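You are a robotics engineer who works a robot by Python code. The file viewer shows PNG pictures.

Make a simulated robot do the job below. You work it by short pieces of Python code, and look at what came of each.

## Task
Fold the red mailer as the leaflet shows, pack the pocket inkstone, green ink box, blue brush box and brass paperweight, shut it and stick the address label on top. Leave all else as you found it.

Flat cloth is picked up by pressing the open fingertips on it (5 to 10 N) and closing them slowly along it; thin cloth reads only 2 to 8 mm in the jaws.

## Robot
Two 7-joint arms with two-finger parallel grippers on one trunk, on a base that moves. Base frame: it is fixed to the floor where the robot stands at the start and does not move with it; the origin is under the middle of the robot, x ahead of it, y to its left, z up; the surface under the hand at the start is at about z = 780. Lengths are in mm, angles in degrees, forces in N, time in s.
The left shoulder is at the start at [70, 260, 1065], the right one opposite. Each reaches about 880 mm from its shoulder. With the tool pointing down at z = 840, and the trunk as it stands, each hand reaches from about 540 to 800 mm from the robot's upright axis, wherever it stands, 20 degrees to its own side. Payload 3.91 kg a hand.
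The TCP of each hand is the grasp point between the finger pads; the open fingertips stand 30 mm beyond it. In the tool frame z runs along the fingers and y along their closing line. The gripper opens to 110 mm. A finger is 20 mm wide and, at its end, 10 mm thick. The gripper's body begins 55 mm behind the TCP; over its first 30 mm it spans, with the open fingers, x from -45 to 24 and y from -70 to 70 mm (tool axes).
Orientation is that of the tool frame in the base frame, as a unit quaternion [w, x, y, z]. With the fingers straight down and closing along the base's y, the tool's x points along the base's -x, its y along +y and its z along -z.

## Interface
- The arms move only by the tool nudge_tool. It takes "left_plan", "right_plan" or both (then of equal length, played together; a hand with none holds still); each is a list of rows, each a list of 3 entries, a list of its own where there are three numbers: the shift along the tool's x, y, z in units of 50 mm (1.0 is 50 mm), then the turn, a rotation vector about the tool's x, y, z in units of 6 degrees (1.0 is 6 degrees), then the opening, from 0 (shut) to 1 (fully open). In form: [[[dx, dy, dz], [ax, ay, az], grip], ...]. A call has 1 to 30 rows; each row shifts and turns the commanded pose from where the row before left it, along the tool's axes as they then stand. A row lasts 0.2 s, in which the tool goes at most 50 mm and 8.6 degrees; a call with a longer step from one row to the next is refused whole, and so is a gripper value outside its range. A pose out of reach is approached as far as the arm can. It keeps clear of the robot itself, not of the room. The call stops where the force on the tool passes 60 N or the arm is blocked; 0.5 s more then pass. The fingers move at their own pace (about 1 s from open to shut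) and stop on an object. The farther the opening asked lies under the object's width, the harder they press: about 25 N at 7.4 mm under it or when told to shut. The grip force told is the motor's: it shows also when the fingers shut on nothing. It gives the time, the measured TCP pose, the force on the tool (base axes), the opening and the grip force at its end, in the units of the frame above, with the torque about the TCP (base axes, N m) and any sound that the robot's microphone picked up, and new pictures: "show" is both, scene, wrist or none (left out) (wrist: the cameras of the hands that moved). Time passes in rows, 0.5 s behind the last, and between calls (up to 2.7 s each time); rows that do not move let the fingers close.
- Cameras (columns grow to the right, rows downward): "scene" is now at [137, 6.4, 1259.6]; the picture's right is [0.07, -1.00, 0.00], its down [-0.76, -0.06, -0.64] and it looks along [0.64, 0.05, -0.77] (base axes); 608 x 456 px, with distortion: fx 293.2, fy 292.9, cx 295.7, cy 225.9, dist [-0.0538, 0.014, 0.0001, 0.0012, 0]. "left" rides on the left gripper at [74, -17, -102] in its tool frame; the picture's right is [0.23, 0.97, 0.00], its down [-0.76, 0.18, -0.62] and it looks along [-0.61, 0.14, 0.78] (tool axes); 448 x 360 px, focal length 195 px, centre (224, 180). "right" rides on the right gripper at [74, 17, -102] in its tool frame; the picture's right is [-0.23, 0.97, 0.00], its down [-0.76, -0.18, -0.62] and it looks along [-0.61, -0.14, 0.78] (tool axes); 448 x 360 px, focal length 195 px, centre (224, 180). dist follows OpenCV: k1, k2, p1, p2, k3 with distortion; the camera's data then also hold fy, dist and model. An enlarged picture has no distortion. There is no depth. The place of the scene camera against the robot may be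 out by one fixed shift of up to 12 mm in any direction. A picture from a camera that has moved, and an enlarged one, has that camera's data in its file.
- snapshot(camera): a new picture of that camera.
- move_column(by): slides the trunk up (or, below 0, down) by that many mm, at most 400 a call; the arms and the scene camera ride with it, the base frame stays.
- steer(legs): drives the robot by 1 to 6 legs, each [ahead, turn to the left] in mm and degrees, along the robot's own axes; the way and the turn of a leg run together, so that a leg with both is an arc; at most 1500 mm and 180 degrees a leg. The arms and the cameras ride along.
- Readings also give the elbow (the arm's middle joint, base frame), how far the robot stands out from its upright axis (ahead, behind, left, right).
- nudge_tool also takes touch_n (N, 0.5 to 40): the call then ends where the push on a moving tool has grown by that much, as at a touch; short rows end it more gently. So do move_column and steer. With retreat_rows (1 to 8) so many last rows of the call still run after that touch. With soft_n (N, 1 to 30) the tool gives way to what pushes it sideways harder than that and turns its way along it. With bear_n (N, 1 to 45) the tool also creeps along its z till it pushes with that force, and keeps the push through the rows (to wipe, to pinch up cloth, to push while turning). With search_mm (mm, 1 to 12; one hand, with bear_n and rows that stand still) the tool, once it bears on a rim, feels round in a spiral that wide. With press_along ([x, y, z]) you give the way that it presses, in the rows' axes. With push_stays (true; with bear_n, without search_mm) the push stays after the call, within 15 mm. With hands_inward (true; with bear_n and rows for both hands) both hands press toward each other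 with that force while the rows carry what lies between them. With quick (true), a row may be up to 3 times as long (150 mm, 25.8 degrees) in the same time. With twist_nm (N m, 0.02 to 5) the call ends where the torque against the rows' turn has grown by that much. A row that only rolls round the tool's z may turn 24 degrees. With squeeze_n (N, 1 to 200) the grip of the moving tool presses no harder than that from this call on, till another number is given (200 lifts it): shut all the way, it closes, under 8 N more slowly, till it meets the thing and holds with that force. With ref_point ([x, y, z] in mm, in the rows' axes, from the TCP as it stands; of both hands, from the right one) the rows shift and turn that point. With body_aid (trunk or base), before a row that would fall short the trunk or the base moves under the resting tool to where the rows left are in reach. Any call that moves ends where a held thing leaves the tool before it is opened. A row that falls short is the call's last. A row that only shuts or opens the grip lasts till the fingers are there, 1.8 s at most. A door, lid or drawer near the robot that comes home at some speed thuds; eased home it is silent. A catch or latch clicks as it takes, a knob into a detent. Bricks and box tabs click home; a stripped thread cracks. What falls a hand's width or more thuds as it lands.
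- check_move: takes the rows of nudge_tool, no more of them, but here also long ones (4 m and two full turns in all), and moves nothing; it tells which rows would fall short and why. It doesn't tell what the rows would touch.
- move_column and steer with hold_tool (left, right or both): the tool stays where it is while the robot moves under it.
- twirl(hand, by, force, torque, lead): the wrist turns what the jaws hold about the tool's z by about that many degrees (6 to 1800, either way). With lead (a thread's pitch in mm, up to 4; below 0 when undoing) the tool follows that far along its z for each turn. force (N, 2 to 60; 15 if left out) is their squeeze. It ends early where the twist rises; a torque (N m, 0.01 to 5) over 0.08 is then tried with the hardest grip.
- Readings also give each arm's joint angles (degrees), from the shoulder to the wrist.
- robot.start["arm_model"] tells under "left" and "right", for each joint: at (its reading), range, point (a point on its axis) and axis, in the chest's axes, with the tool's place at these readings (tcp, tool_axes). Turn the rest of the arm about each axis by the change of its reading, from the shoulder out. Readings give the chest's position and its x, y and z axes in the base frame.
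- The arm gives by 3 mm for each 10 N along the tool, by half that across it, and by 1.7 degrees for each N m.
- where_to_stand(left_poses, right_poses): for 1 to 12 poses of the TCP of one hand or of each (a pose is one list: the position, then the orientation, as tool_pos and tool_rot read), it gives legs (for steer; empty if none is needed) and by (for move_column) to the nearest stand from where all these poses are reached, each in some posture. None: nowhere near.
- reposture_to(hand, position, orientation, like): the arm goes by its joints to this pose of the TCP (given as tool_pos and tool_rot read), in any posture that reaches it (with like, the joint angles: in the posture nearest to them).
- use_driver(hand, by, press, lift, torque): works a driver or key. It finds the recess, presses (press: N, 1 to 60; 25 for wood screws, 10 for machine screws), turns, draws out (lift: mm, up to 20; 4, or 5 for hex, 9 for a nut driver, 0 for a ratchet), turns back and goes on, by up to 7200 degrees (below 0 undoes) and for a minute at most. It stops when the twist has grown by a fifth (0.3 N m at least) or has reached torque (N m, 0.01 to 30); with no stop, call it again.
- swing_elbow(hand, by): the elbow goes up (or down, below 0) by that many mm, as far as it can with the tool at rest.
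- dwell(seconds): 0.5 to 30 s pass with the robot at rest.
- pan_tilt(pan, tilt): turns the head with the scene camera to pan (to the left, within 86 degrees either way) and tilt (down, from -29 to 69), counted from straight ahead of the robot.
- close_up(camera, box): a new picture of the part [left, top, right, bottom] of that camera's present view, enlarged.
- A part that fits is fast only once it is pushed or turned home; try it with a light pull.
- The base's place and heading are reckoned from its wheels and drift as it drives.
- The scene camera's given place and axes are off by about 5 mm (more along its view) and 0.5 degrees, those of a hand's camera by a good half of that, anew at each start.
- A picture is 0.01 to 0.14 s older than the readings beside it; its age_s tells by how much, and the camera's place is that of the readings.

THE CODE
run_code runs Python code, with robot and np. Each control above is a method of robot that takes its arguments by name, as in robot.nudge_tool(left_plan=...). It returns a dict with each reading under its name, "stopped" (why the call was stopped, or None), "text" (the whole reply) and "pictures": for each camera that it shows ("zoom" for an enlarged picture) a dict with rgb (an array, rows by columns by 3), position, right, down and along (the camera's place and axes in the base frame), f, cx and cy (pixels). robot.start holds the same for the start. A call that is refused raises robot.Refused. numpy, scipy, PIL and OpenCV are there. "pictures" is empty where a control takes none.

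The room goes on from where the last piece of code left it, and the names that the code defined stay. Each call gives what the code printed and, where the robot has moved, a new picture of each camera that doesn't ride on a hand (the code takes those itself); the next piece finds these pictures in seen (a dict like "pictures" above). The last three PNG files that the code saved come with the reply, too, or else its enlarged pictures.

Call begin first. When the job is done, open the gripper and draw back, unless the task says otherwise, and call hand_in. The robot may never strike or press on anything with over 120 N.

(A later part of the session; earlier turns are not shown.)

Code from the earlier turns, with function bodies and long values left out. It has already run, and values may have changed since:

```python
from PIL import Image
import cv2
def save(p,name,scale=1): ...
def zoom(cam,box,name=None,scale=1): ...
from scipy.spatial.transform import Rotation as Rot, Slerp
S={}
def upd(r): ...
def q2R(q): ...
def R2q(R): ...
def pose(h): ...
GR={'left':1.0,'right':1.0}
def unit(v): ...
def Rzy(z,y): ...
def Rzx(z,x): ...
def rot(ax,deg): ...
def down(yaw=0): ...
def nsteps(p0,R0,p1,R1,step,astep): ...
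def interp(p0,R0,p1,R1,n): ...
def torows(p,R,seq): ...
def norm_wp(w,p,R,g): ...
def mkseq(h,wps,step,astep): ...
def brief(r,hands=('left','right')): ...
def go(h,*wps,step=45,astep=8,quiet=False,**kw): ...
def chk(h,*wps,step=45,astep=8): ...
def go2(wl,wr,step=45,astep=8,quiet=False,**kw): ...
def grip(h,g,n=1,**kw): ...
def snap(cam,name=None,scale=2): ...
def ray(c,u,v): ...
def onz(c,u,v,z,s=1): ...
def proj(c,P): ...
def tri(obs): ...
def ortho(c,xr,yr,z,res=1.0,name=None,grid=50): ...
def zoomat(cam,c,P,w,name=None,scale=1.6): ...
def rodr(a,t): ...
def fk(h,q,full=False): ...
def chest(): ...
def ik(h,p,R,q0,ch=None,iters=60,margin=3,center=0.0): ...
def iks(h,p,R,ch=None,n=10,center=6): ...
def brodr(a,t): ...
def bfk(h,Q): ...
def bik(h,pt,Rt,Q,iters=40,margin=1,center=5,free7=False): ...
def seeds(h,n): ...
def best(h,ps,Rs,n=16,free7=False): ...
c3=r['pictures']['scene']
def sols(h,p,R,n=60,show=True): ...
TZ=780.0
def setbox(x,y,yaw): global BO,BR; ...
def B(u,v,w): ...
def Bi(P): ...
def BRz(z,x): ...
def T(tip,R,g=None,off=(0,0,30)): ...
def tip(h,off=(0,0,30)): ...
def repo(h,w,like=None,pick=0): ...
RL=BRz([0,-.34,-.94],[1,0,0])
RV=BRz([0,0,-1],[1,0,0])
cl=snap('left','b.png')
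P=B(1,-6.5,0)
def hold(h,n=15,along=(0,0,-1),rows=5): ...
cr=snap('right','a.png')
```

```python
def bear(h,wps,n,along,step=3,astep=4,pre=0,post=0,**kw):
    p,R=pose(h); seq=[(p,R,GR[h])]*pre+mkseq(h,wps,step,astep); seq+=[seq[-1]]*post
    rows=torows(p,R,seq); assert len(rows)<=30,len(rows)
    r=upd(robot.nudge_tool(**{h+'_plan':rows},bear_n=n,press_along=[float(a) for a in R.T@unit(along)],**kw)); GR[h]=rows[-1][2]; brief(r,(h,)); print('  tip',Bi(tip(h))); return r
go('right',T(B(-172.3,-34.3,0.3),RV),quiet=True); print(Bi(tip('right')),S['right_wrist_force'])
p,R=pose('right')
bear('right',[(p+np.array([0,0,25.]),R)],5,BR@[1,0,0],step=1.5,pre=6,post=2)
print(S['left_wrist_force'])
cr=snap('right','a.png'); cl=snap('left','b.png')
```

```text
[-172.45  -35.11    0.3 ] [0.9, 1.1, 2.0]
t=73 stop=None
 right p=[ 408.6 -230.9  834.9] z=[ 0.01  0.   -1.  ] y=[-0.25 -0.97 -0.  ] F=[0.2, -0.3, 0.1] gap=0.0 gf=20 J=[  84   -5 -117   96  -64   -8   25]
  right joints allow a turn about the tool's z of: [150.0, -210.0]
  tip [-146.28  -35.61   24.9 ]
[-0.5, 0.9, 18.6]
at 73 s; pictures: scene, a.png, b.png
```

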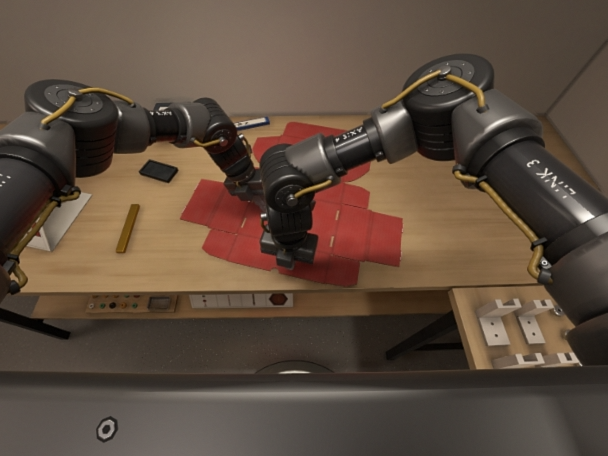

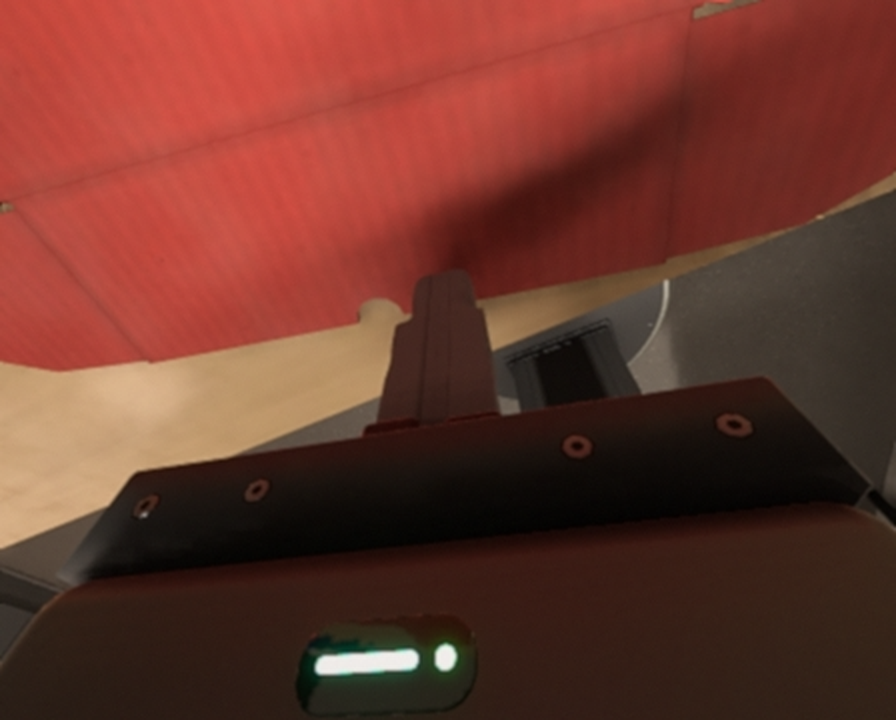

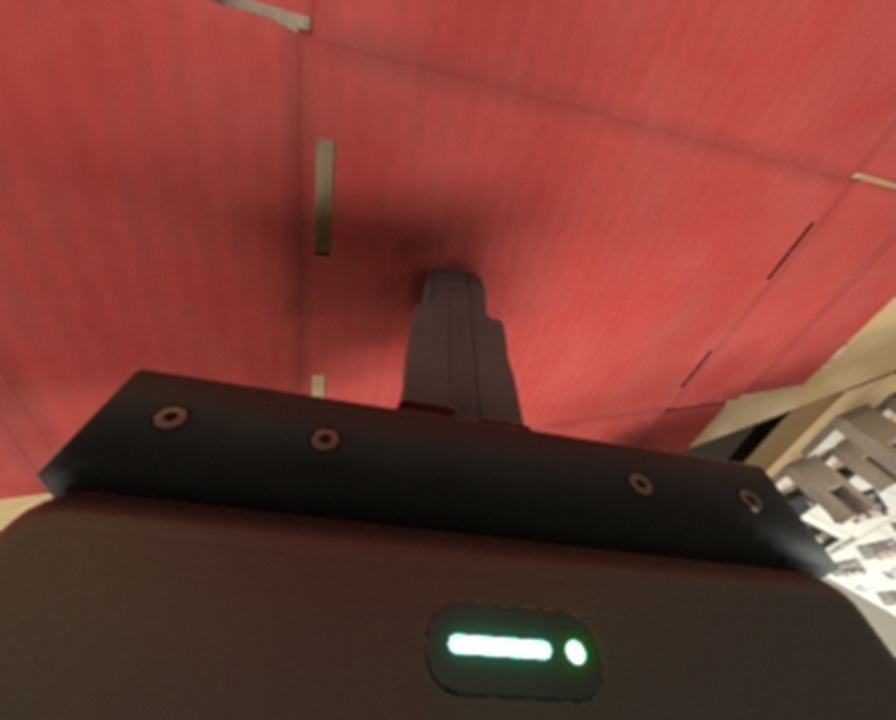

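```python
a=np.radians(5)
RP=BRz([np.sin(a),0,-np.cos(a)],[0,-1,0]); print(BR.T@RP)
# pad-side tip edge of the finger that stands toward -u
sgn=-np.sign((BR.T@RP)[0,1]); OFF=(0,sgn*40,30)
g=80/110
go('right',T(B(-150,-45,50),RV),T(B(-167,-55,40),RP,g,OFF),quiet=True)
grip('right',g)
go('right',T(B(-167,-55,6),RP,g,OFF),quiet=True)
go('right',T(B(-167,-55,-3),RP,g,OFF),step=1.5,touch_n=3); print(Bi(tip('right',OFF)))
cr=snap('right','a.png')
zoomat('right',cr,tip('right',OFF),80,'b.png');
```

```text
[[-0.   -1.    0.09]
 [-1.   -0.    0.  ]
 [ 0.   -0.09 -1.  ]]
t=76 stop=None
 right p=[ 418.9 -254.6  852.8] z=[ 0.08 -0.02 -1.  ] y=[-0.96  0.25 -0.08] F=[0.4, 0.5, 0.5] gap=80.0 gf=0 J=[  84   -2 -113  100  -70  -14  116]
  right joints allow a turn about the tool's z of: [60.0, -300.0]
t=79 stop=stopped in row 6 (right hand): the force on the tool changed by as much as was asked; the commanded pose now lies on the row's line, as far along as the tool got
 right p=[ 420.8 -253.9  814.5] z=[ 0.08 -0.02 -1.  ] y=[-0.96  0.25 -0.09] F=[0.7, -0.1, 0.9] gap=80.2 gf=0 J=[  81   -3 -117   95  -67  -16  113]
  right joints allow a turn about the tool's z of: [60.0, -300.0] | stopped in row 6 (right hand): the force on the tool changed by as much as was asked; the commanded pose now lies on the row's line, as far along as the tool got
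[-166.09  -54.93    1.17]
at 79 s; pictures: scene, a.png, b.png
```

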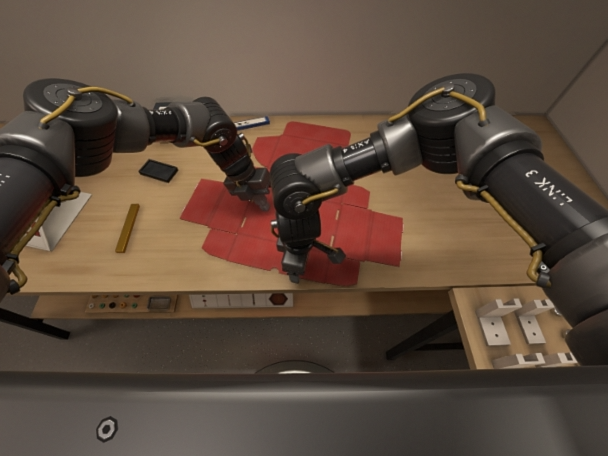

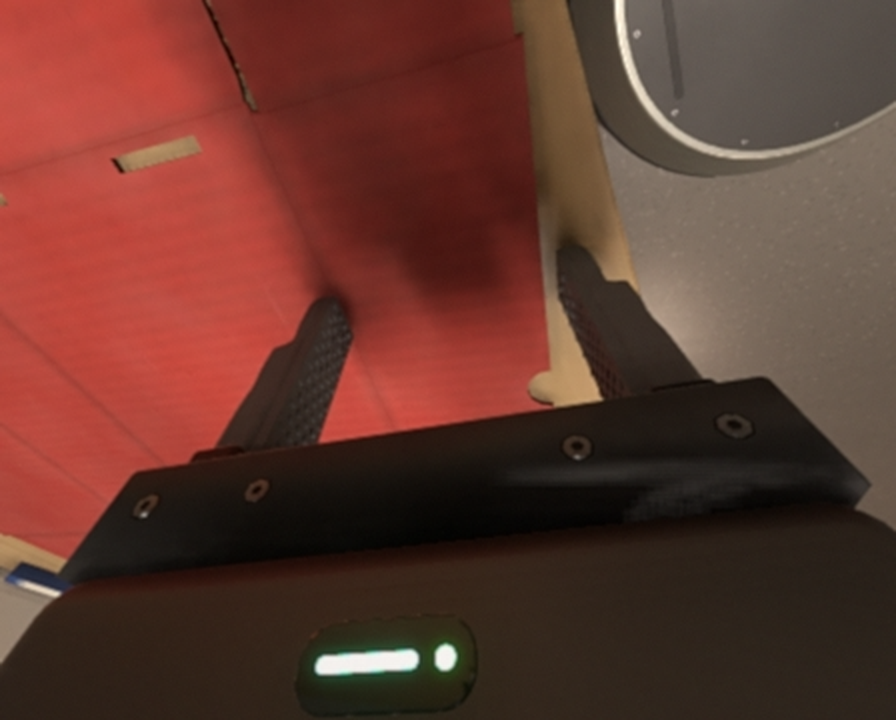

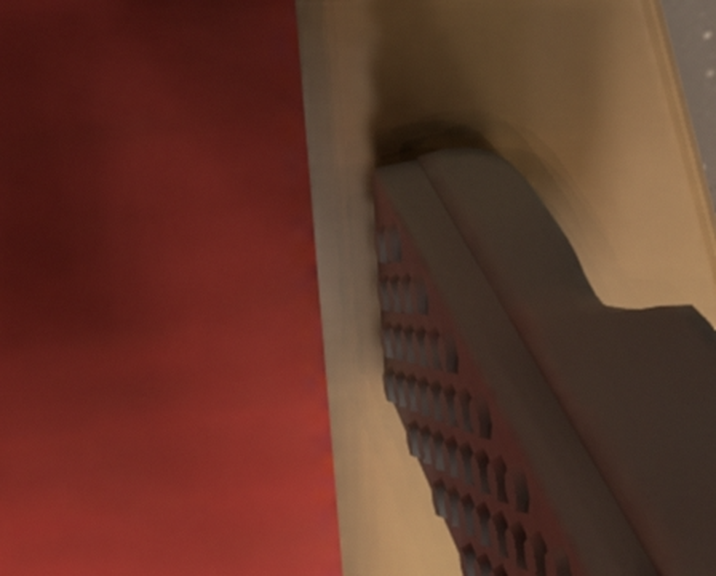

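```python
def rel(h,d,n=1,g=None,box=True,still=0,**kw):
    p,R=pose(h); d=np.array(d,float); d=BR@d if box else d
    g=GR[h] if g is None else g
    rows=[[[float(x) for x in R.T@d/50/n],[0,0,0],float(g)]]*n+[[[0,0,0],[0,0,0],float(g)]]*still
    r=upd(robot.nudge_tool(**{h+'_plan':rows},**kw)); GR[h]=g
    if r['stopped']: print('STOP',r['stopped'][:70])
    return r
def Fb(h): return BR.T@np.array(S[h+'_wrist_force'])
rel('right',[8,0,0],n=6,touch_n=3); print(Bi(tip('right',OFF)),Fb('right'))
for i in range(6):
    rel('right',[0.8,0,-0.1],still=2); print(Bi(tip('right',OFF)),Fb('right'),Fb('left'))
    if Fb('right')[0]<-6: break
```

```text
STOP stopped in row 6 (right hand): the force on the tool changed by as muc
[-162.17  -56.33    0.82] [0.17 0.15 0.3 ]
[-161.97  -56.39    1.32] [-1.98 -0.73 -2.  ] [-1.27  0.91 16.7 ]
[-161.28  -54.99    2.37] [-3.62 -1.98 -0.2 ] [ 0.03  1.87 17.2 ]
[-161.08  -55.      2.27] [-4.95 -2.02  0.5 ] [-0.5   1.52 16.8 ]
[-160.03  -54.87    0.31] [-6.04 -2.2   0.2 ] [ 0.83  1.56 16.6 ]
at 83 s; pictures: scene
```

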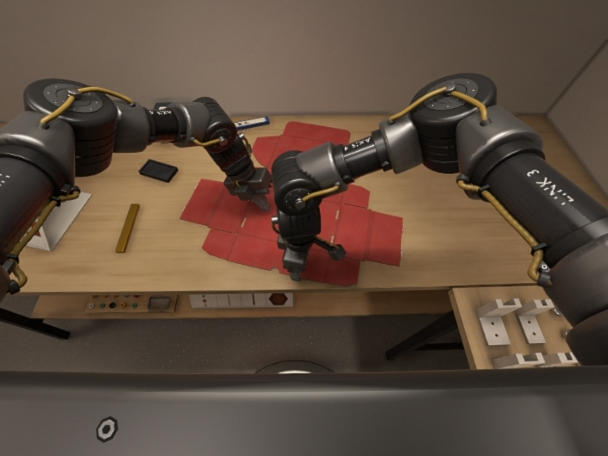

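```python
th=0
for i in range(8):
    th2=th+np.radians(2.0)
    rel('right',[80*(np.cos(th)-np.cos(th2))+0.15,0,80*(np.sin(th2)-np.sin(th))],n=2,still=2); th=th2
    print(Bi(tip('right',OFF)),Fb('right'),Fb('left'))
cr=snap('right','a.png')
```

```text
[-160.23  -54.36    2.66] [-5.35 -2.85 -0.3 ] [ 0.57  1.39 15.6 ]
[-159.43  -55.7     4.97] [-4.33 -1.24 -3.  ] [ 0.78  2.17 16.1 ]
[-160.43  -55.03    7.57] [-5.75 -1.72 -2.1 ] [ 0.89  2.92 17.9 ]
[-159.02  -54.86   10.67] [-5.85 -1.33 -1.6 ] [ 0.71  1.22 18.5 ]
[-157.56  -55.32   13.37] [-4.99 -3.07 -1.3 ] [ 1.53  1.64 18.  ]
[-158.77  -55.43   17.37] [-6.32 -2.69 -2.1 ] [ 1.6   1.76 17.3 ]
[-156.63  -55.37   19.26] [-5.46 -3.6  -1.8 ] [ 1.72  2.11 18.  ]
[-156.4   -55.92   22.46] [-5.41 -2.25 -2.2 ] [ 2.07  1.58 18.5 ]
at 91 s; pictures: scene, a.png
```

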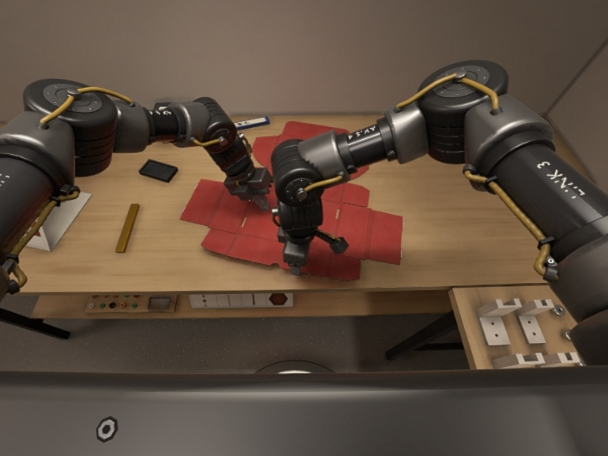

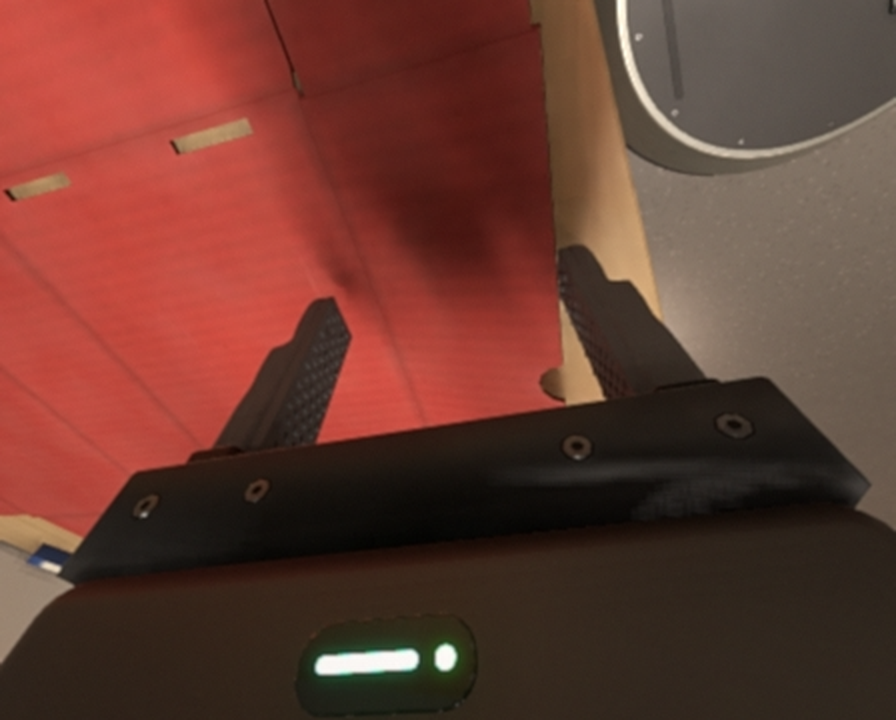

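```python
for i in range(7):
    th2=th+np.radians(4.0)
    rel('right',[80*(np.cos(th)-np.cos(th2))+0.2,0,80*(np.sin(th2)-np.sin(th))-0.3],n=2,still=2); th=th2
    F=-Fb('right'); print(round(np.degrees(th)),Bi(tip('right',OFF)),Fb('right'),'tang',round(F[0]*np.sin(th)+F[2]*np.cos(th),1))
cr=snap('right','a.png')
rel('right',[-25,0,0],n=4,still=3); print(Bi(tip('right',OFF)),Fb('right'))
cr2=snap('right','b.png')
```

```text
20 [-154.32  -57.14   25.86] [-5.47 -3.19 -2.4 ] tang 4.1
24 [-152.01  -56.11   31.06] [-5.27 -3.55 -2.2 ] tang 4.2
28 [-146.8   -55.41   35.71] [-0.09 -0.44 -0.4 ] tang 0.4
32 [-144.09  -52.63   40.36] [ 0.53  0.35 -1.3 ] tang 0.8
36 [-140.89  -54.58   45.56] [-0.39 -0.1   0.3 ] tang -0.0
40 [-137.15  -54.64   49.76] [0.89 0.54 0.  ] tang -0.6
44 [-134.04  -55.47   53.06] [-0.9  -0.13  0.3 ] tang 0.4
[-159.83  -54.9    54.36] [ 0.51  0.03 -0.4 ]
at 98 s; pictures: scene, a.png, b.png
```

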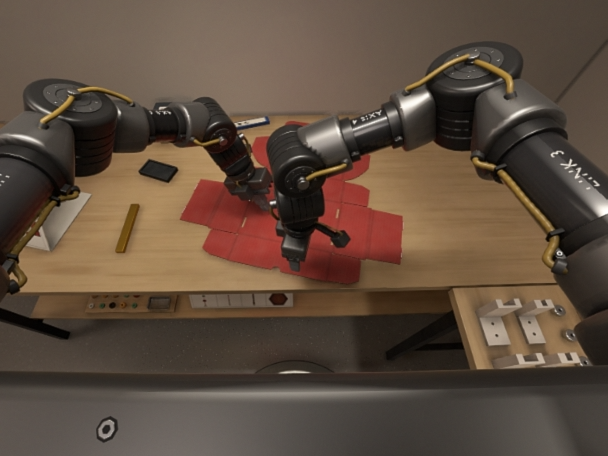

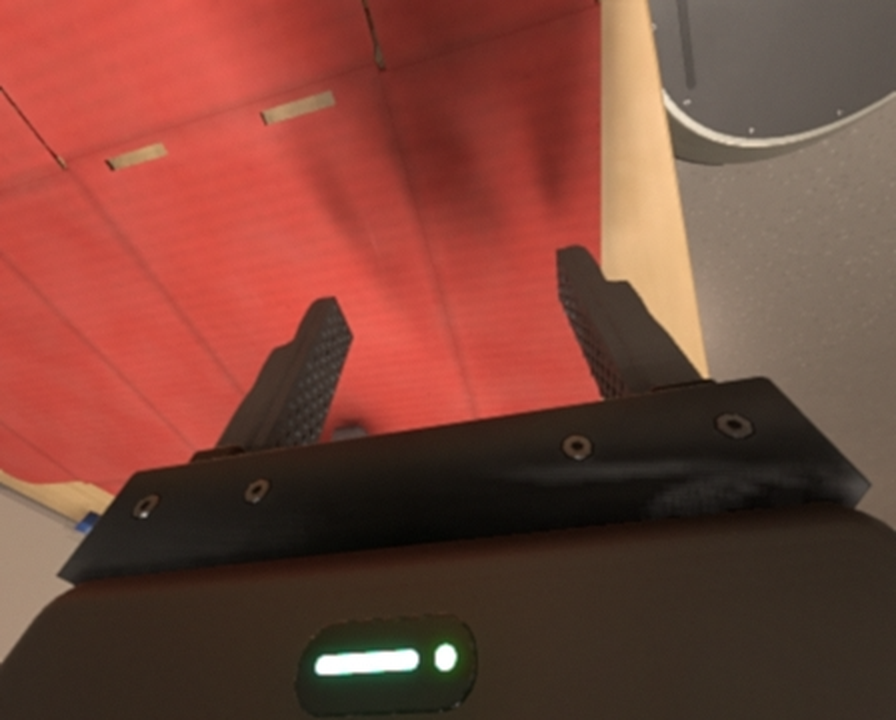

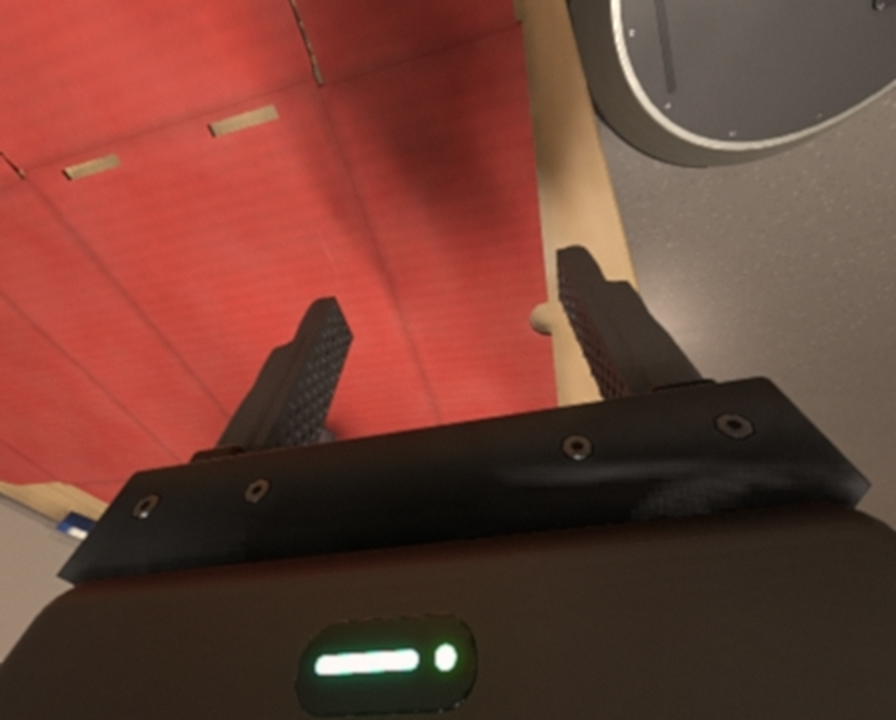

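```python
for n,(u,v) in dict(slot1=(210,130),slot2=(276,113),cornerRF=(322,85),cornerRB=(22,177),edgeR=(520,21),notchR=(543,303),notchL=(549,334)).items():
    print(n,Bi(onz(cr2,u,v,783.3,2)))
def hit_cyl(c,u,v,s,u0,L,w0=3.3):
    d=BR.T@ray(c,(u+.5)/s-.5,(v+.5)/s-.5); o=Bi(c['position'])
    a=d[0]**2+d[2]**2; b=2*((o[0]-u0)*d[0]+(o[2]-w0)*d[2]); cc=(o[0]-u0)**2+(o[2]-w0)**2-L*L
    D=b*b-4*a*cc
    return [o+d*t for t in ((-b-np.sqrt(max(D,0)))/2/a,(-b+np.sqrt(max(D,0)))/2/a)]
print(Bi(cr2['position']))
P=tri([(cr2,520/2,21/2),(cr,598/2,3/2)]); print(Bi(P))
go('right',T(B(-178,-55,30),RP,g,OFF),quiet=True)
cr3=snap('right','a.png')
zoomat('right',cr3,B(-160,-30,5),100,'b.png');
```

```text
slot1 [ -22.63 -125.88    3.3 ]
slot2 [ -55.03 -125.22    3.3 ]
cornerRF [ -78.56 -129.81    3.3 ]
cornerRB [  84.53 -128.61    3.3 ]
edgeR [-157.26 -131.27    3.3 ]
notchR [-156.31  -13.89    3.3 ]
notchL [-158.06    7.11    3.3 ]
[-147.03 -128.47  188.8 ]
[-156.88 -129.53   11.79]
at 99 s; pictures: scene, a.png, b.png
```

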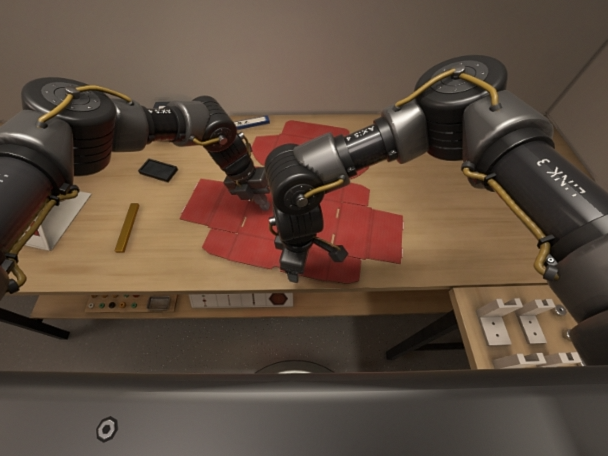

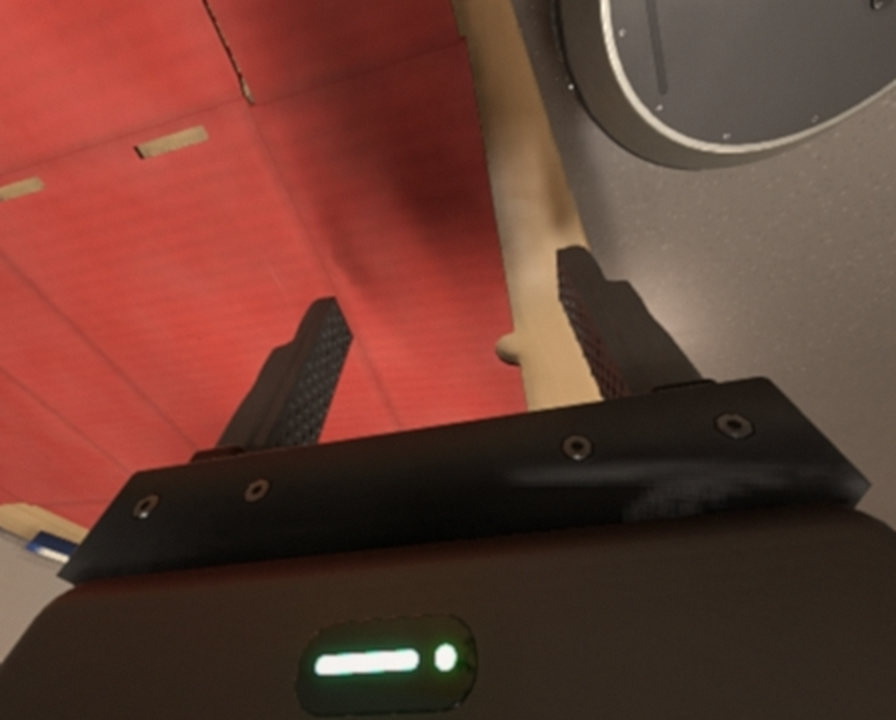

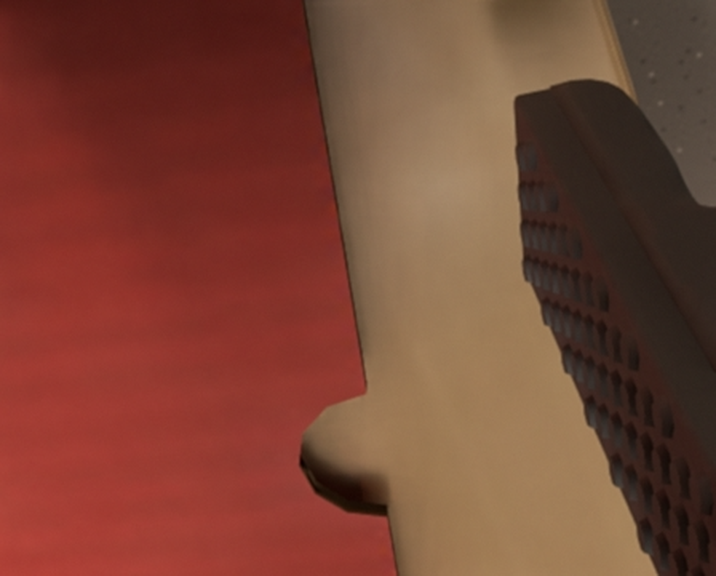

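```python
CMD={}
def mpose(h): return np.array(S[h+'_tool_pos'],float), q2R(S[h+'_tool_rot'])
def pose(h): return CMD[h] if h in CMD else mpose(h)
def mtip(h,off=(0,0,30)):
    p,R=mpose(h); return p+R@np.array(off,float)
def after(h,r,end,kw):
    pm,Rm=mpose(h)
    if r['stopped'] or 'out of reach' in r['text'] or any(k in kw for k in('bear_n','soft_n','body_aid')) or np.linalg.norm(pm-end[0])>12:
        CMD.pop(h,None); return
    p,R=end
    if np.linalg.norm(S[h+'_wrist_force'])<2.0:
        p=p+0.35*(pm-p); R=R@Rot.from_rotvec(0.35*Rot.from_matrix(R.T@Rm).as_rotvec()).as_matrix()
    CMD[h]=(p,R)
def play(seqs,quiet=False,**kw):
    rows={h:torows(*pose(h),seqs[h]) for h in seqs}; n=len(next(iter(rows.values())))
    for i in range(0,n,30):
        r=upd(robot.nudge_tool(**{h+'_plan':rows[h][i:i+30] for h in rows},**kw))
        for h in rows:
            e=seqs[h][i:i+30][-1]; GR[h]=e[2]; after(h,r,e[:2],kw)
        if r['stopped'] or 'out of reach' in r['text']: quiet=False; break
    if not quiet: brief(r,tuple(rows))
    return r
def go(h,*wps,step=45,astep=8,quiet=False,still=0,**kw):
    seq=mkseq(h,wps,step,astep); seq+=[seq[-1]]*still
    return play({h:seq},quiet,**kw)
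def go2(wl,wr,step=45,astep=8,quiet=False,still=0,**kw):
    st={h:pose(h)+(GR[h],) for h in('left','right')}; seqs={'left':[],'right':[]}
    for a,b in zip(wl,wr):
        t={'left':norm_wp(a,*st['left']),'right':norm_wp(b,*st['right'])}
        n=max(nsteps(st[h][0],st[h][1],t[h][0],t[h][1],step,astep) for h in t)
        for h in t:
            seqs[h]+=[(x,y,t[h][2]) for x,y in interp(st[h][0],st[h][1],t[h][0],t[h][1],n)]; st[h]=t[h]
    for h in seqs: seqs[h]+=[seqs[h][-1]]*still
    return play(seqs,quiet,**kw)
def rel(h,d,n=1,g=None,box=True,still=0,quiet=True,**kw):
    p,R=pose(h); d=np.array(d,float); d=BR@d if box else d
    g=GR[h] if g is None else g
    return play({h:[(p+d*i/n,R,g) for i in range(1,n+1)]+[(p+d,R,g)]*still},quiet,**kw)
def brief(r,hands=('left','right')):
    s='t=%.0f'%r.get('t',0)
    for h in hands:
        p,R=mpose(h)
        s+=' %s tipB=%s zB=%s FB=%s gap=%.1f gf=%.0f J=%s\n'%(h,np.round(Bi(mtip(h)),1),np.round(BR.T@R[:,2],2),np.round(Fb(h),1),S[h+'_finger_gap'],S[h+'_gripper_force'],np.round(S[h+'_joint angles']).astype(int))
    known=('t:','left_','right_','trunk travel','robot x','stands out','chest ','head pan','left joints allow','right joints allow')
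    ex=[l[:230] for l in r['text'].split('\n') if not l.startswith(known)]
    if ex: s+='   '+' | '.join(ex)
    print(s.rstrip())
_hold=hold
def hold(h,*a,**k):
    r=_hold(h,*a,**k); CMD.pop(h,None); return r
_repo=repo
def repo(h,*a,**k):
    r=_repo(h,*a,**k); CMD.pop(h,None); return r
def extra(r):
    known=('t:','left_','right_','trunk travel','robot x','stands out','chest ','head pan','left joints allow','right joints allow')
    return ' | '.join(l[:200] for l in r['text'].split('\n') if not l.startswith(known))
go('right',T(B(-166,-55,12),RP,g,OFF),T(B(-166,-55,2),RP,g,OFF),quiet=True,step=10,still=1)
rel('right',[14,0,0],n=10,touch_n=2.5); t0=Bi(mtip('right',OFF)); print(t0,Fb('right'))
```

```text
t=102 right tipB=[-119.   -55.2    5.9] zB=[ 0.09  0.   -1.  ] FB=[0.1 0.1 0.7] gap=80.6 gf=1 J=[  81   -2 -116   95  -67  -16  112]
   stopped in row 7 (right hand): the force on the tool changed by as much as was asked; the commanded pose now lies on the row's line, as far along as the tool got
[-158.82  -55.      2.46] [0.07 0.12 0.7 ]
at 102 s; pictures: scene
```

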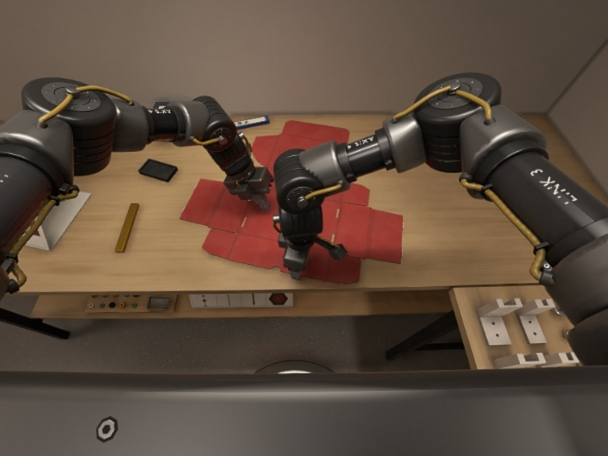

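```python
uh=-78.5
def fw(th,intf=2.3):
    t=np.radians(th); e=np.interp(th,[5,35,90],[4.5,5.5,20])
    return T(B(uh-80.5*np.cos(t)-3.3*np.sin(t)+0.087*e+intf,-55,3.3+80.5*np.sin(t)-3.3*np.cos(t)-e),RP,g,OFF)
go('right',fw(5),quiet=True,still=2); print(Fb('right'))
for th in range(10,91,10):
    go('right',*[fw(a,np.interp(a,[0,40,70],[2.3,2.3,0.5])) for a in (th-7.5,th-5,th-2.5,th) if a>5],quiet=True,still=2)
    F=-Fb('right'); t=np.radians(th); print(th,Bi(mtip('right',OFF)),Fb('right'),'tang',round(F[0]*np.sin(t)+F[2]*np.cos(t),1))
    if np.linalg.norm(F)<1.2 or np.linalg.norm(F)>14: break
cr=snap('right','a.png')
```

```text
[-4.57  0.87 -0.5 ]
10 [-157.09  -56.      8.58] [-3.28 -1.28 -0.5 ] tang 1.1
20 [-153.74  -56.47   21.67] [-4.47 -1.07 -1.7 ] tang 3.1
30 [-148.18  -55.07   34.73] [-4.01  0.71 -2.2 ] tang 3.9
40 [-141.66  -56.4    44.97] [-6.34 -1.04  0.  ] tang 4.1
50 [-134.81  -55.21   54.8 ] [-9.02 -2.26  2.  ] tang 5.6
60 [-122.25  -55.02   59.6 ] [-6.91 -0.06  1.8 ] tang 5.1
70 [-109.44  -54.16   63.89] [-4.18  0.97  1.7 ] tang 3.3
80 [-95.93 -53.16  64.23] [-3.04  0.55  0.8 ] tang 2.9
90 [-81.   -54.34  63.57] [-4.   -0.12  1.5 ] tang 4.0
at 114 s; pictures: scene, a.png
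```

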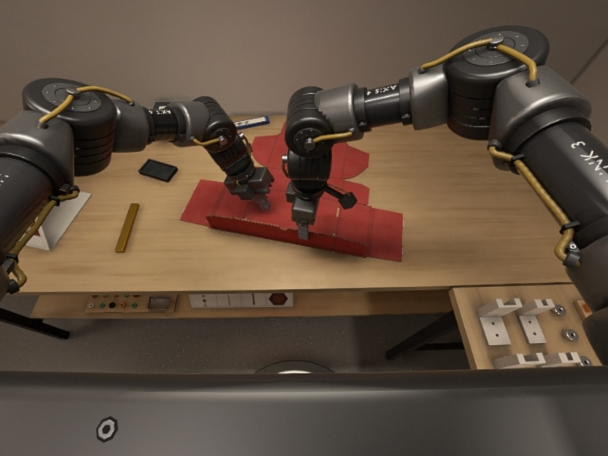

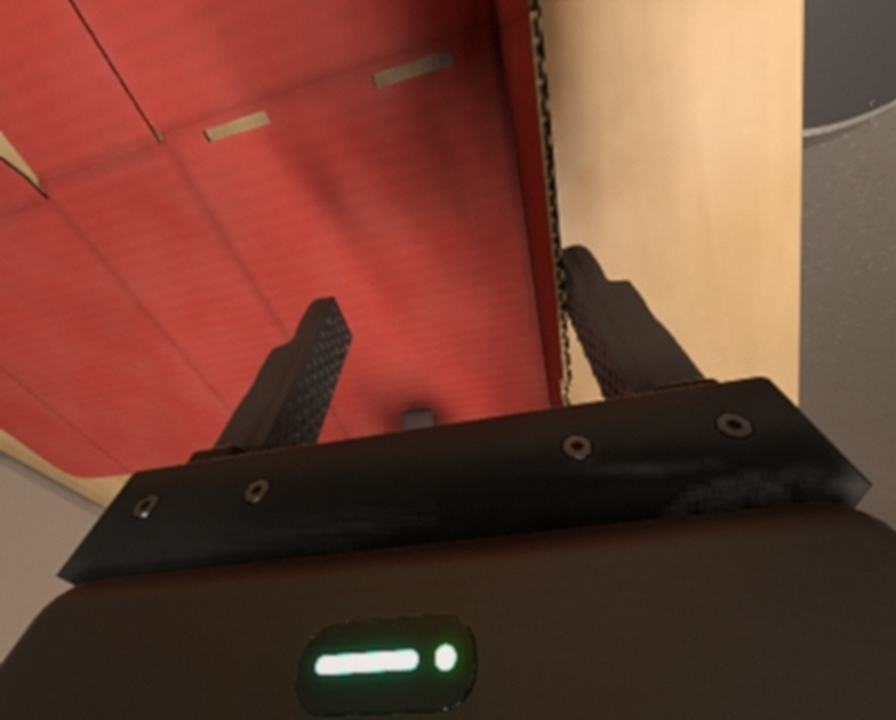

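```python
rel('right',[-50,0,0],n=8,still=2)
cr=snap('right')
def H(R=np.eye(3),t=(0,0,0)):
    M=np.eye(4);M[:3,:3]=R;M[:3,3]=t;return M
# each panel: local x = away from hinge, y = along hinge, z = inner normal
def hinge(px,py,dirdeg,ang): return H(t=(px,py,0))@H(rot([0,0,1],dirdeg))@H(rot([0,1,0],-ang))
ANG=dict(F=0,Bk=0,FL=0,FR=0,BL=0,BR=0,L=0,L1=0,L2=0,R=0,R1=0,R2=0,lid=0,DL=0,DR=0,tuck=0)
LID=153
def model(A=None,bo=None,br=None):
    A={**ANG,**(A or {})}; bo=BO if bo is None else bo; br=BR if br is None else br
    M={'base':H(br,bo+np.array([0,0,3.3]))}; P={'base':[(-80,-127),(80,-127),(80,127),(-80,127)]}
    M['F']=M['base']@hinge(-80,0,180,A['F']); M['Bk']=M['base']@hinge(80,0,0,A['Bk'])
    P['F']=P['Bk']=[(0,-124),(80.3,-124),(80.3,124),(0,124)]
    ear=[(0,2),(70,4),(74.3,8),(74.3,63),(49.5,75),(0,79)]
    for k,par,sd in(('FL','F',-1),('FR','F',1),('BL','Bk',1),('BR','Bk',-1)):
        M[k]=M[par]@hinge(0,124*sd,90*sd,A[k]); P[k]=[(a,-sd*b) for a,b in ear]
    for k,sd in(('L',1),('R',-1)):
        M[k]=M['base']@hinge(0,127*sd,90*sd,A[k]); P[k]=[(0,-80),(82,-80.5),(82,80.5),(0,80)]
        M[k+'1']=M[k]@hinge(82,0,0,A[k+'1']); P[k+'1']=[(0,-73.5),(7,-73.5),(7,73.5),(0,73.5)]
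        M[k+'2']=M[k+'1']@hinge(7,0,0,A[k+'2']); P[k+'2']=[(0,-73.5),(78.3,-73.5),(78.3,73.5),(0,73.5)]
    M['lid']=M['Bk']@hinge(80.3,0,0,A['lid']); P['lid']=[(0,-LW),(LID,-LW),(LID,LW),(0,LW)]
    for k,sd in(('DL',1),('DR',-1)):
        M[k]=M['lid']@hinge(0,LW*sd,90*sd,A[k]); P[k]=[(a,-sd*b) for a,b in DUST]
    M['tuck']=M['lid']@hinge(LID,0,0,A['tuck']); P['tuck']=TUCK
    return {k:np.array([(M[k]@[a,b,0,1])[:3] for a,b in P[k]]) for k in M},M
LW=113; DUST=[(0,3),(30,15),(55,40),(75,70),(75,125),(0,150)]; TUCK=[(0,-108),(60,-108),(76,-92),(76,92),(60,108),(0,108)]
def overlay(c,A=None,name=None,scale=2,keys=None):
    im=np.ascontiguousarray(np.array(Image.fromarray(c['rgb']).resize((int(c['rgb'].shape[1]*scale),int(c['rgb'].shape[0]*scale)),Image.LANCZOS)))
    W,_=model(A)
    for k,p in W.items():
        if keys and k not in keys: continue
        pts=np.concatenate([np.linspace(p[i],p[(i+1)%len(p)],12) for i in range(len(p))])
        ok=((pts-c['position'])@c['along'])>25
        uv=(proj(c,pts)+.5)*scale-.5
        for i in range(len(uv)-1):
            if ok[i] and ok[i+1] and np.abs(uv[i:i+2]).max()<5000: cv2.line(im,tuple(int(x*16) for x in uv[i]),tuple(int(x*16) for x in uv[i+1]),(0,255,255),1,cv2.LINE_AA,4)
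    if name: save(im,name)
    return im
cs=snap('scene')
zs=zoomat('scene',cs,B(-20,0,20),260,None)
overlay(zs,dict(F=65),'a.png',1.8); overlay(cr,dict(F=65),'b.png')
overlay(c3,None,'c.png',2);
```

```text
at 116 s; pictures: scene, a.png, b.png, c.png
```

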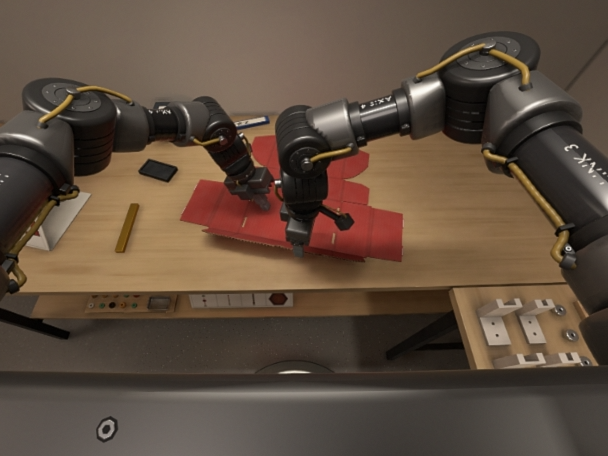

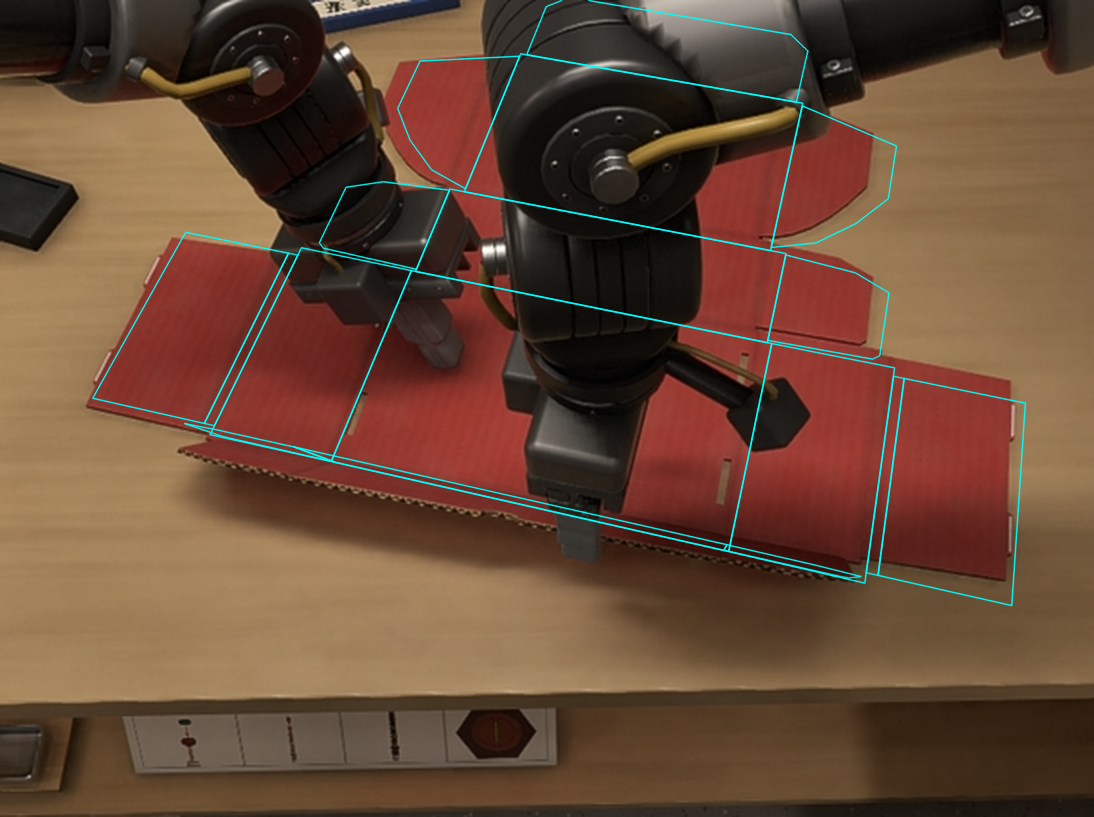

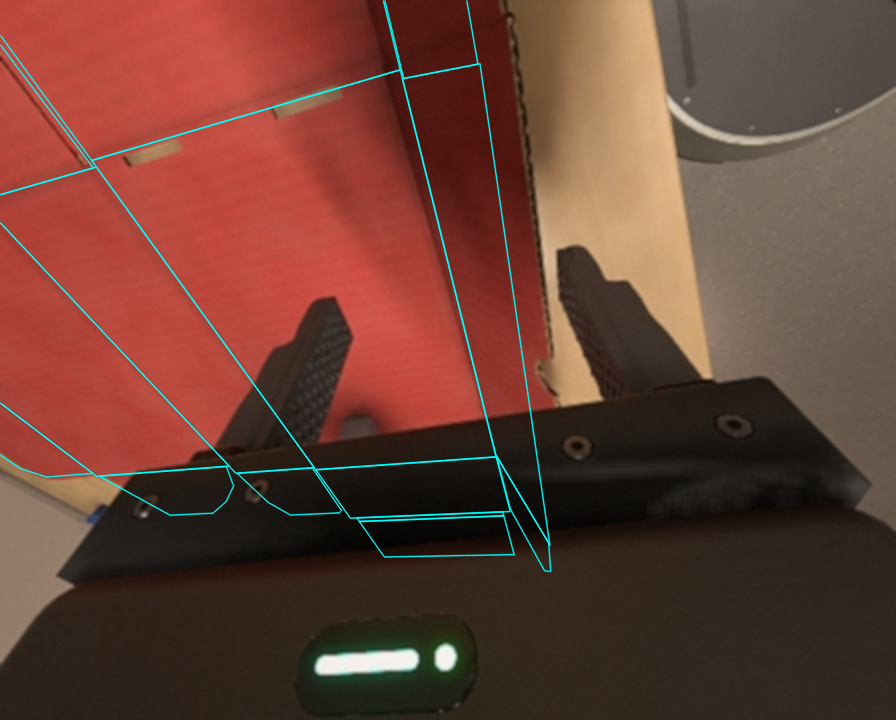

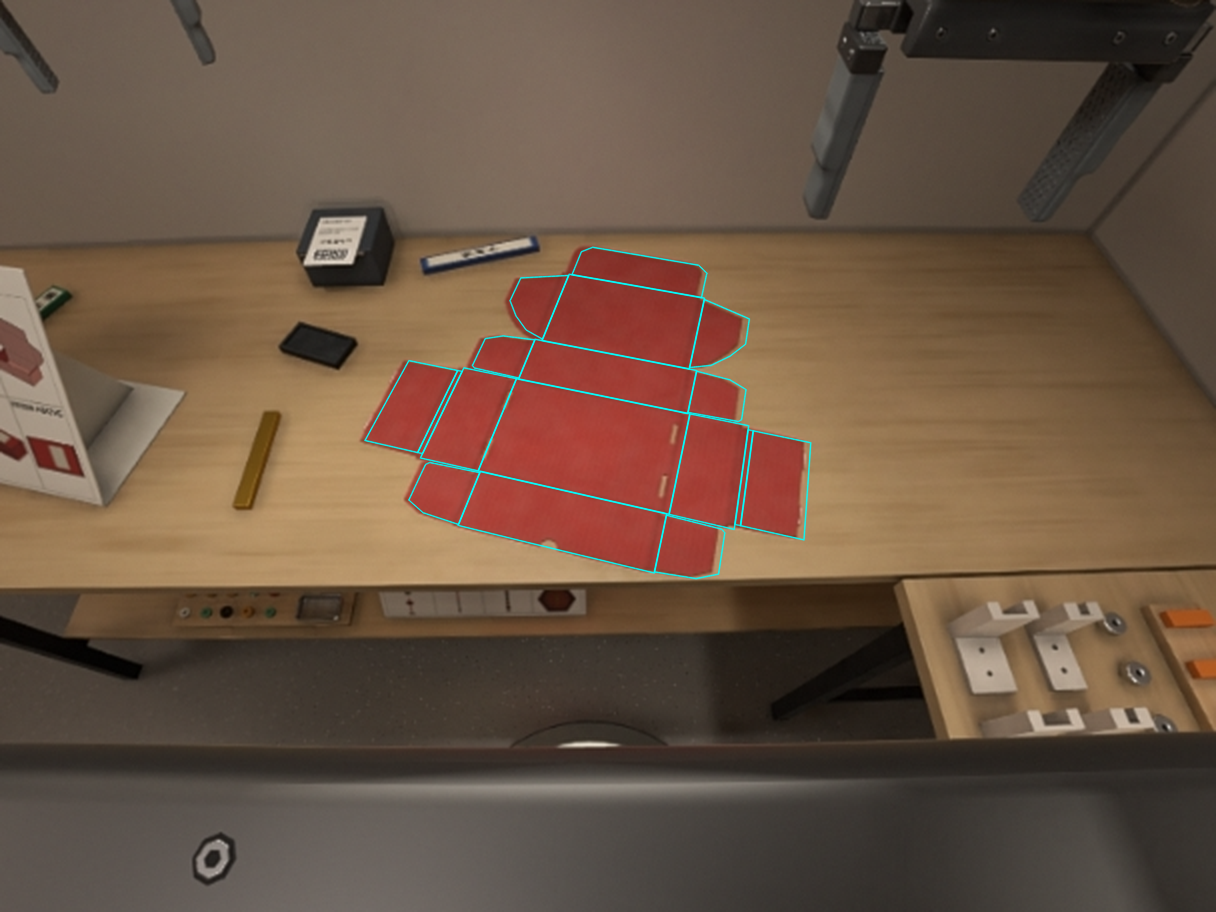

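```python
from scipy.optimize import least_squares
SOFF=np.array([-0.7,-6.5,0])
def fix(c):
    c=dict(c); c['position']=np.array(c['position'],float)+SOFF; return c
def fit(obs,free,apply=True):
    # obs: (cam,u,v,scale,panel,(lx,ly) or corner index)
    x0=[{'x':BO[0],'y':BO[1],'yaw':np.degrees(np.arctan2(BR[1,0],BR[0,0]))}.get(k,ANG.get(k)) for k in free]
    def un(x):
        d=dict(zip(free,x)); bo=np.array([d.get('x',BO[0]),d.get('y',BO[1]),TZ]); br=rot([0,0,1],d['yaw']) if 'yaw' in d else BR
        return {k:v for k,v in d.items() if k in ANG},bo,br
    def res(x):
        W,M=model(*un(x)); out=[]
        for c,u,v,s,k,i in obs:
            P=W[k][i] if isinstance(i,int) else (M[k]@[i[0],i[1],0,1])[:3]
            d=ray(c,(u+.5)/s-.5,(v+.5)/s-.5); e=P-c['position']; out+=list(e-d*(e@d))
        return out
    s=least_squares(res,x0); print({k:round(float(v),1) for k,v in zip(free,s.x)},'res',np.round(np.linalg.norm(s.fun.reshape(-1,3),axis=1),1))
    if apply:
        A,bo,br=un(s.x); ANG.update(A); setbox(bo[0],bo[1],np.degrees(np.arctan2(br[1,0],br[0,0])))
zf=fix(zs); ANG['F']=56
fit([(zf,86,406,1.8,'L2',2),(zf,172,238,1.8,'L2',1),(zf,1005,579,1.8,'R2',1),(zf,1010,381,1.8,'R2',2),(zf,180,449,1.8,'FL',3),(cr,506,17,2,'F',2)],['x','y','yaw','F'])
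RV=BRz([0,0,-1],[1,0,0])
rel('left',[0,0,25],n=2)
go('left',T(B(45,55,30),RV,100/110),quiet=True,still=3)
go('left',T(B(45,55,6),RV),quiet=True)
hold('left',20); print(S['left_moment'])
```

```text
{'x': 564.3, 'y': -236.2, 'yaw': -12.5, 'F': 51.4} res [0.9 1.  2.1 2.2 2.8 2.2]
t=121 left tipB=[43.1 54.8  2.6] zB=[-0. -0. -1.] FB=[-3.1  2.5 20.8] gap=99.9 gf=0 J=[  80  -12 -132   36  -57   24  -43]
[-0.1, 0.09, -0.04]
at 121 s; pictures: scene
```

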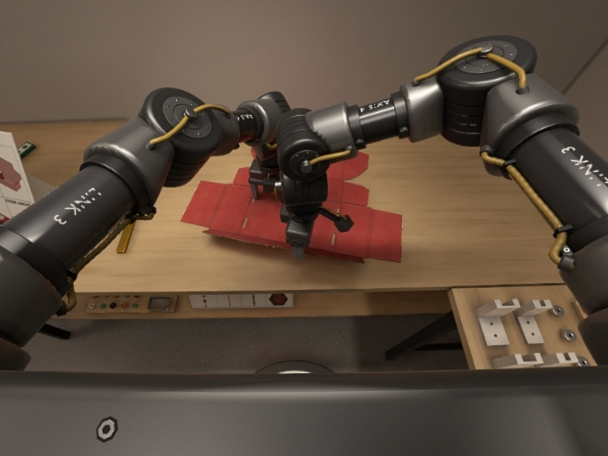

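```python
RP=BRz([np.sin(np.radians(5)),0,-np.cos(np.radians(5))],[0,-1,0])
def fw2(th,v=-75,r=60):
    t=np.radians(th)
    if th<90: return T(B(-80-80.5*np.cos(t)-3.3*np.sin(t)+1.5,v,np.interp(th,[50,90],[50,63])),RP,g,OFF)
    return T(B(-80-r*np.cos(t)-3.3*np.sin(t),v,3.3+r*np.sin(t)-3.3*np.cos(t)),RP,g,OFF)
go('right',T(B(-145,-75,55),RP,g,OFF),quiet=True)
for a,b in((55,90),(90,110),(110,125)):
    r=go('right',*[fw2(x) for x in np.arange(a,b+1,5)],quiet=True,still=2); print(b,Bi(mtip('right',OFF)),Fb('right'),Fb('left'))
    if r['stopped']: break
cr0=snap('right','a.png')
go('right',*[fw2(x) for x in np.arange(120,64,-10)],quiet=True,still=2)
cr=snap('right'); overlay(cr,dict(F=88),'b.png');
cs=fix(snap('scene')); zs=fix(zoomat('scene',cs,B(-20,0,20),260,None)); overlay(zs,dict(F=88),'c.png',1.8);
```

```text
90 [-83.28 -76.47  62.61] [-3.16 -1.01 -0.5 ] [-2.73  1.24 19.6 ]
110 [-63.31 -76.49  60.72] [-4.08 -1.01 -0.9 ] [-1.1   0.78 19.1 ]
125 [-47.76 -75.66  54.47] [-4.15 -1.13  1.5 ] [-1.31 -0.09 18.2 ]
at 129 s; pictures: scene, a.png, b.png, c.png
```

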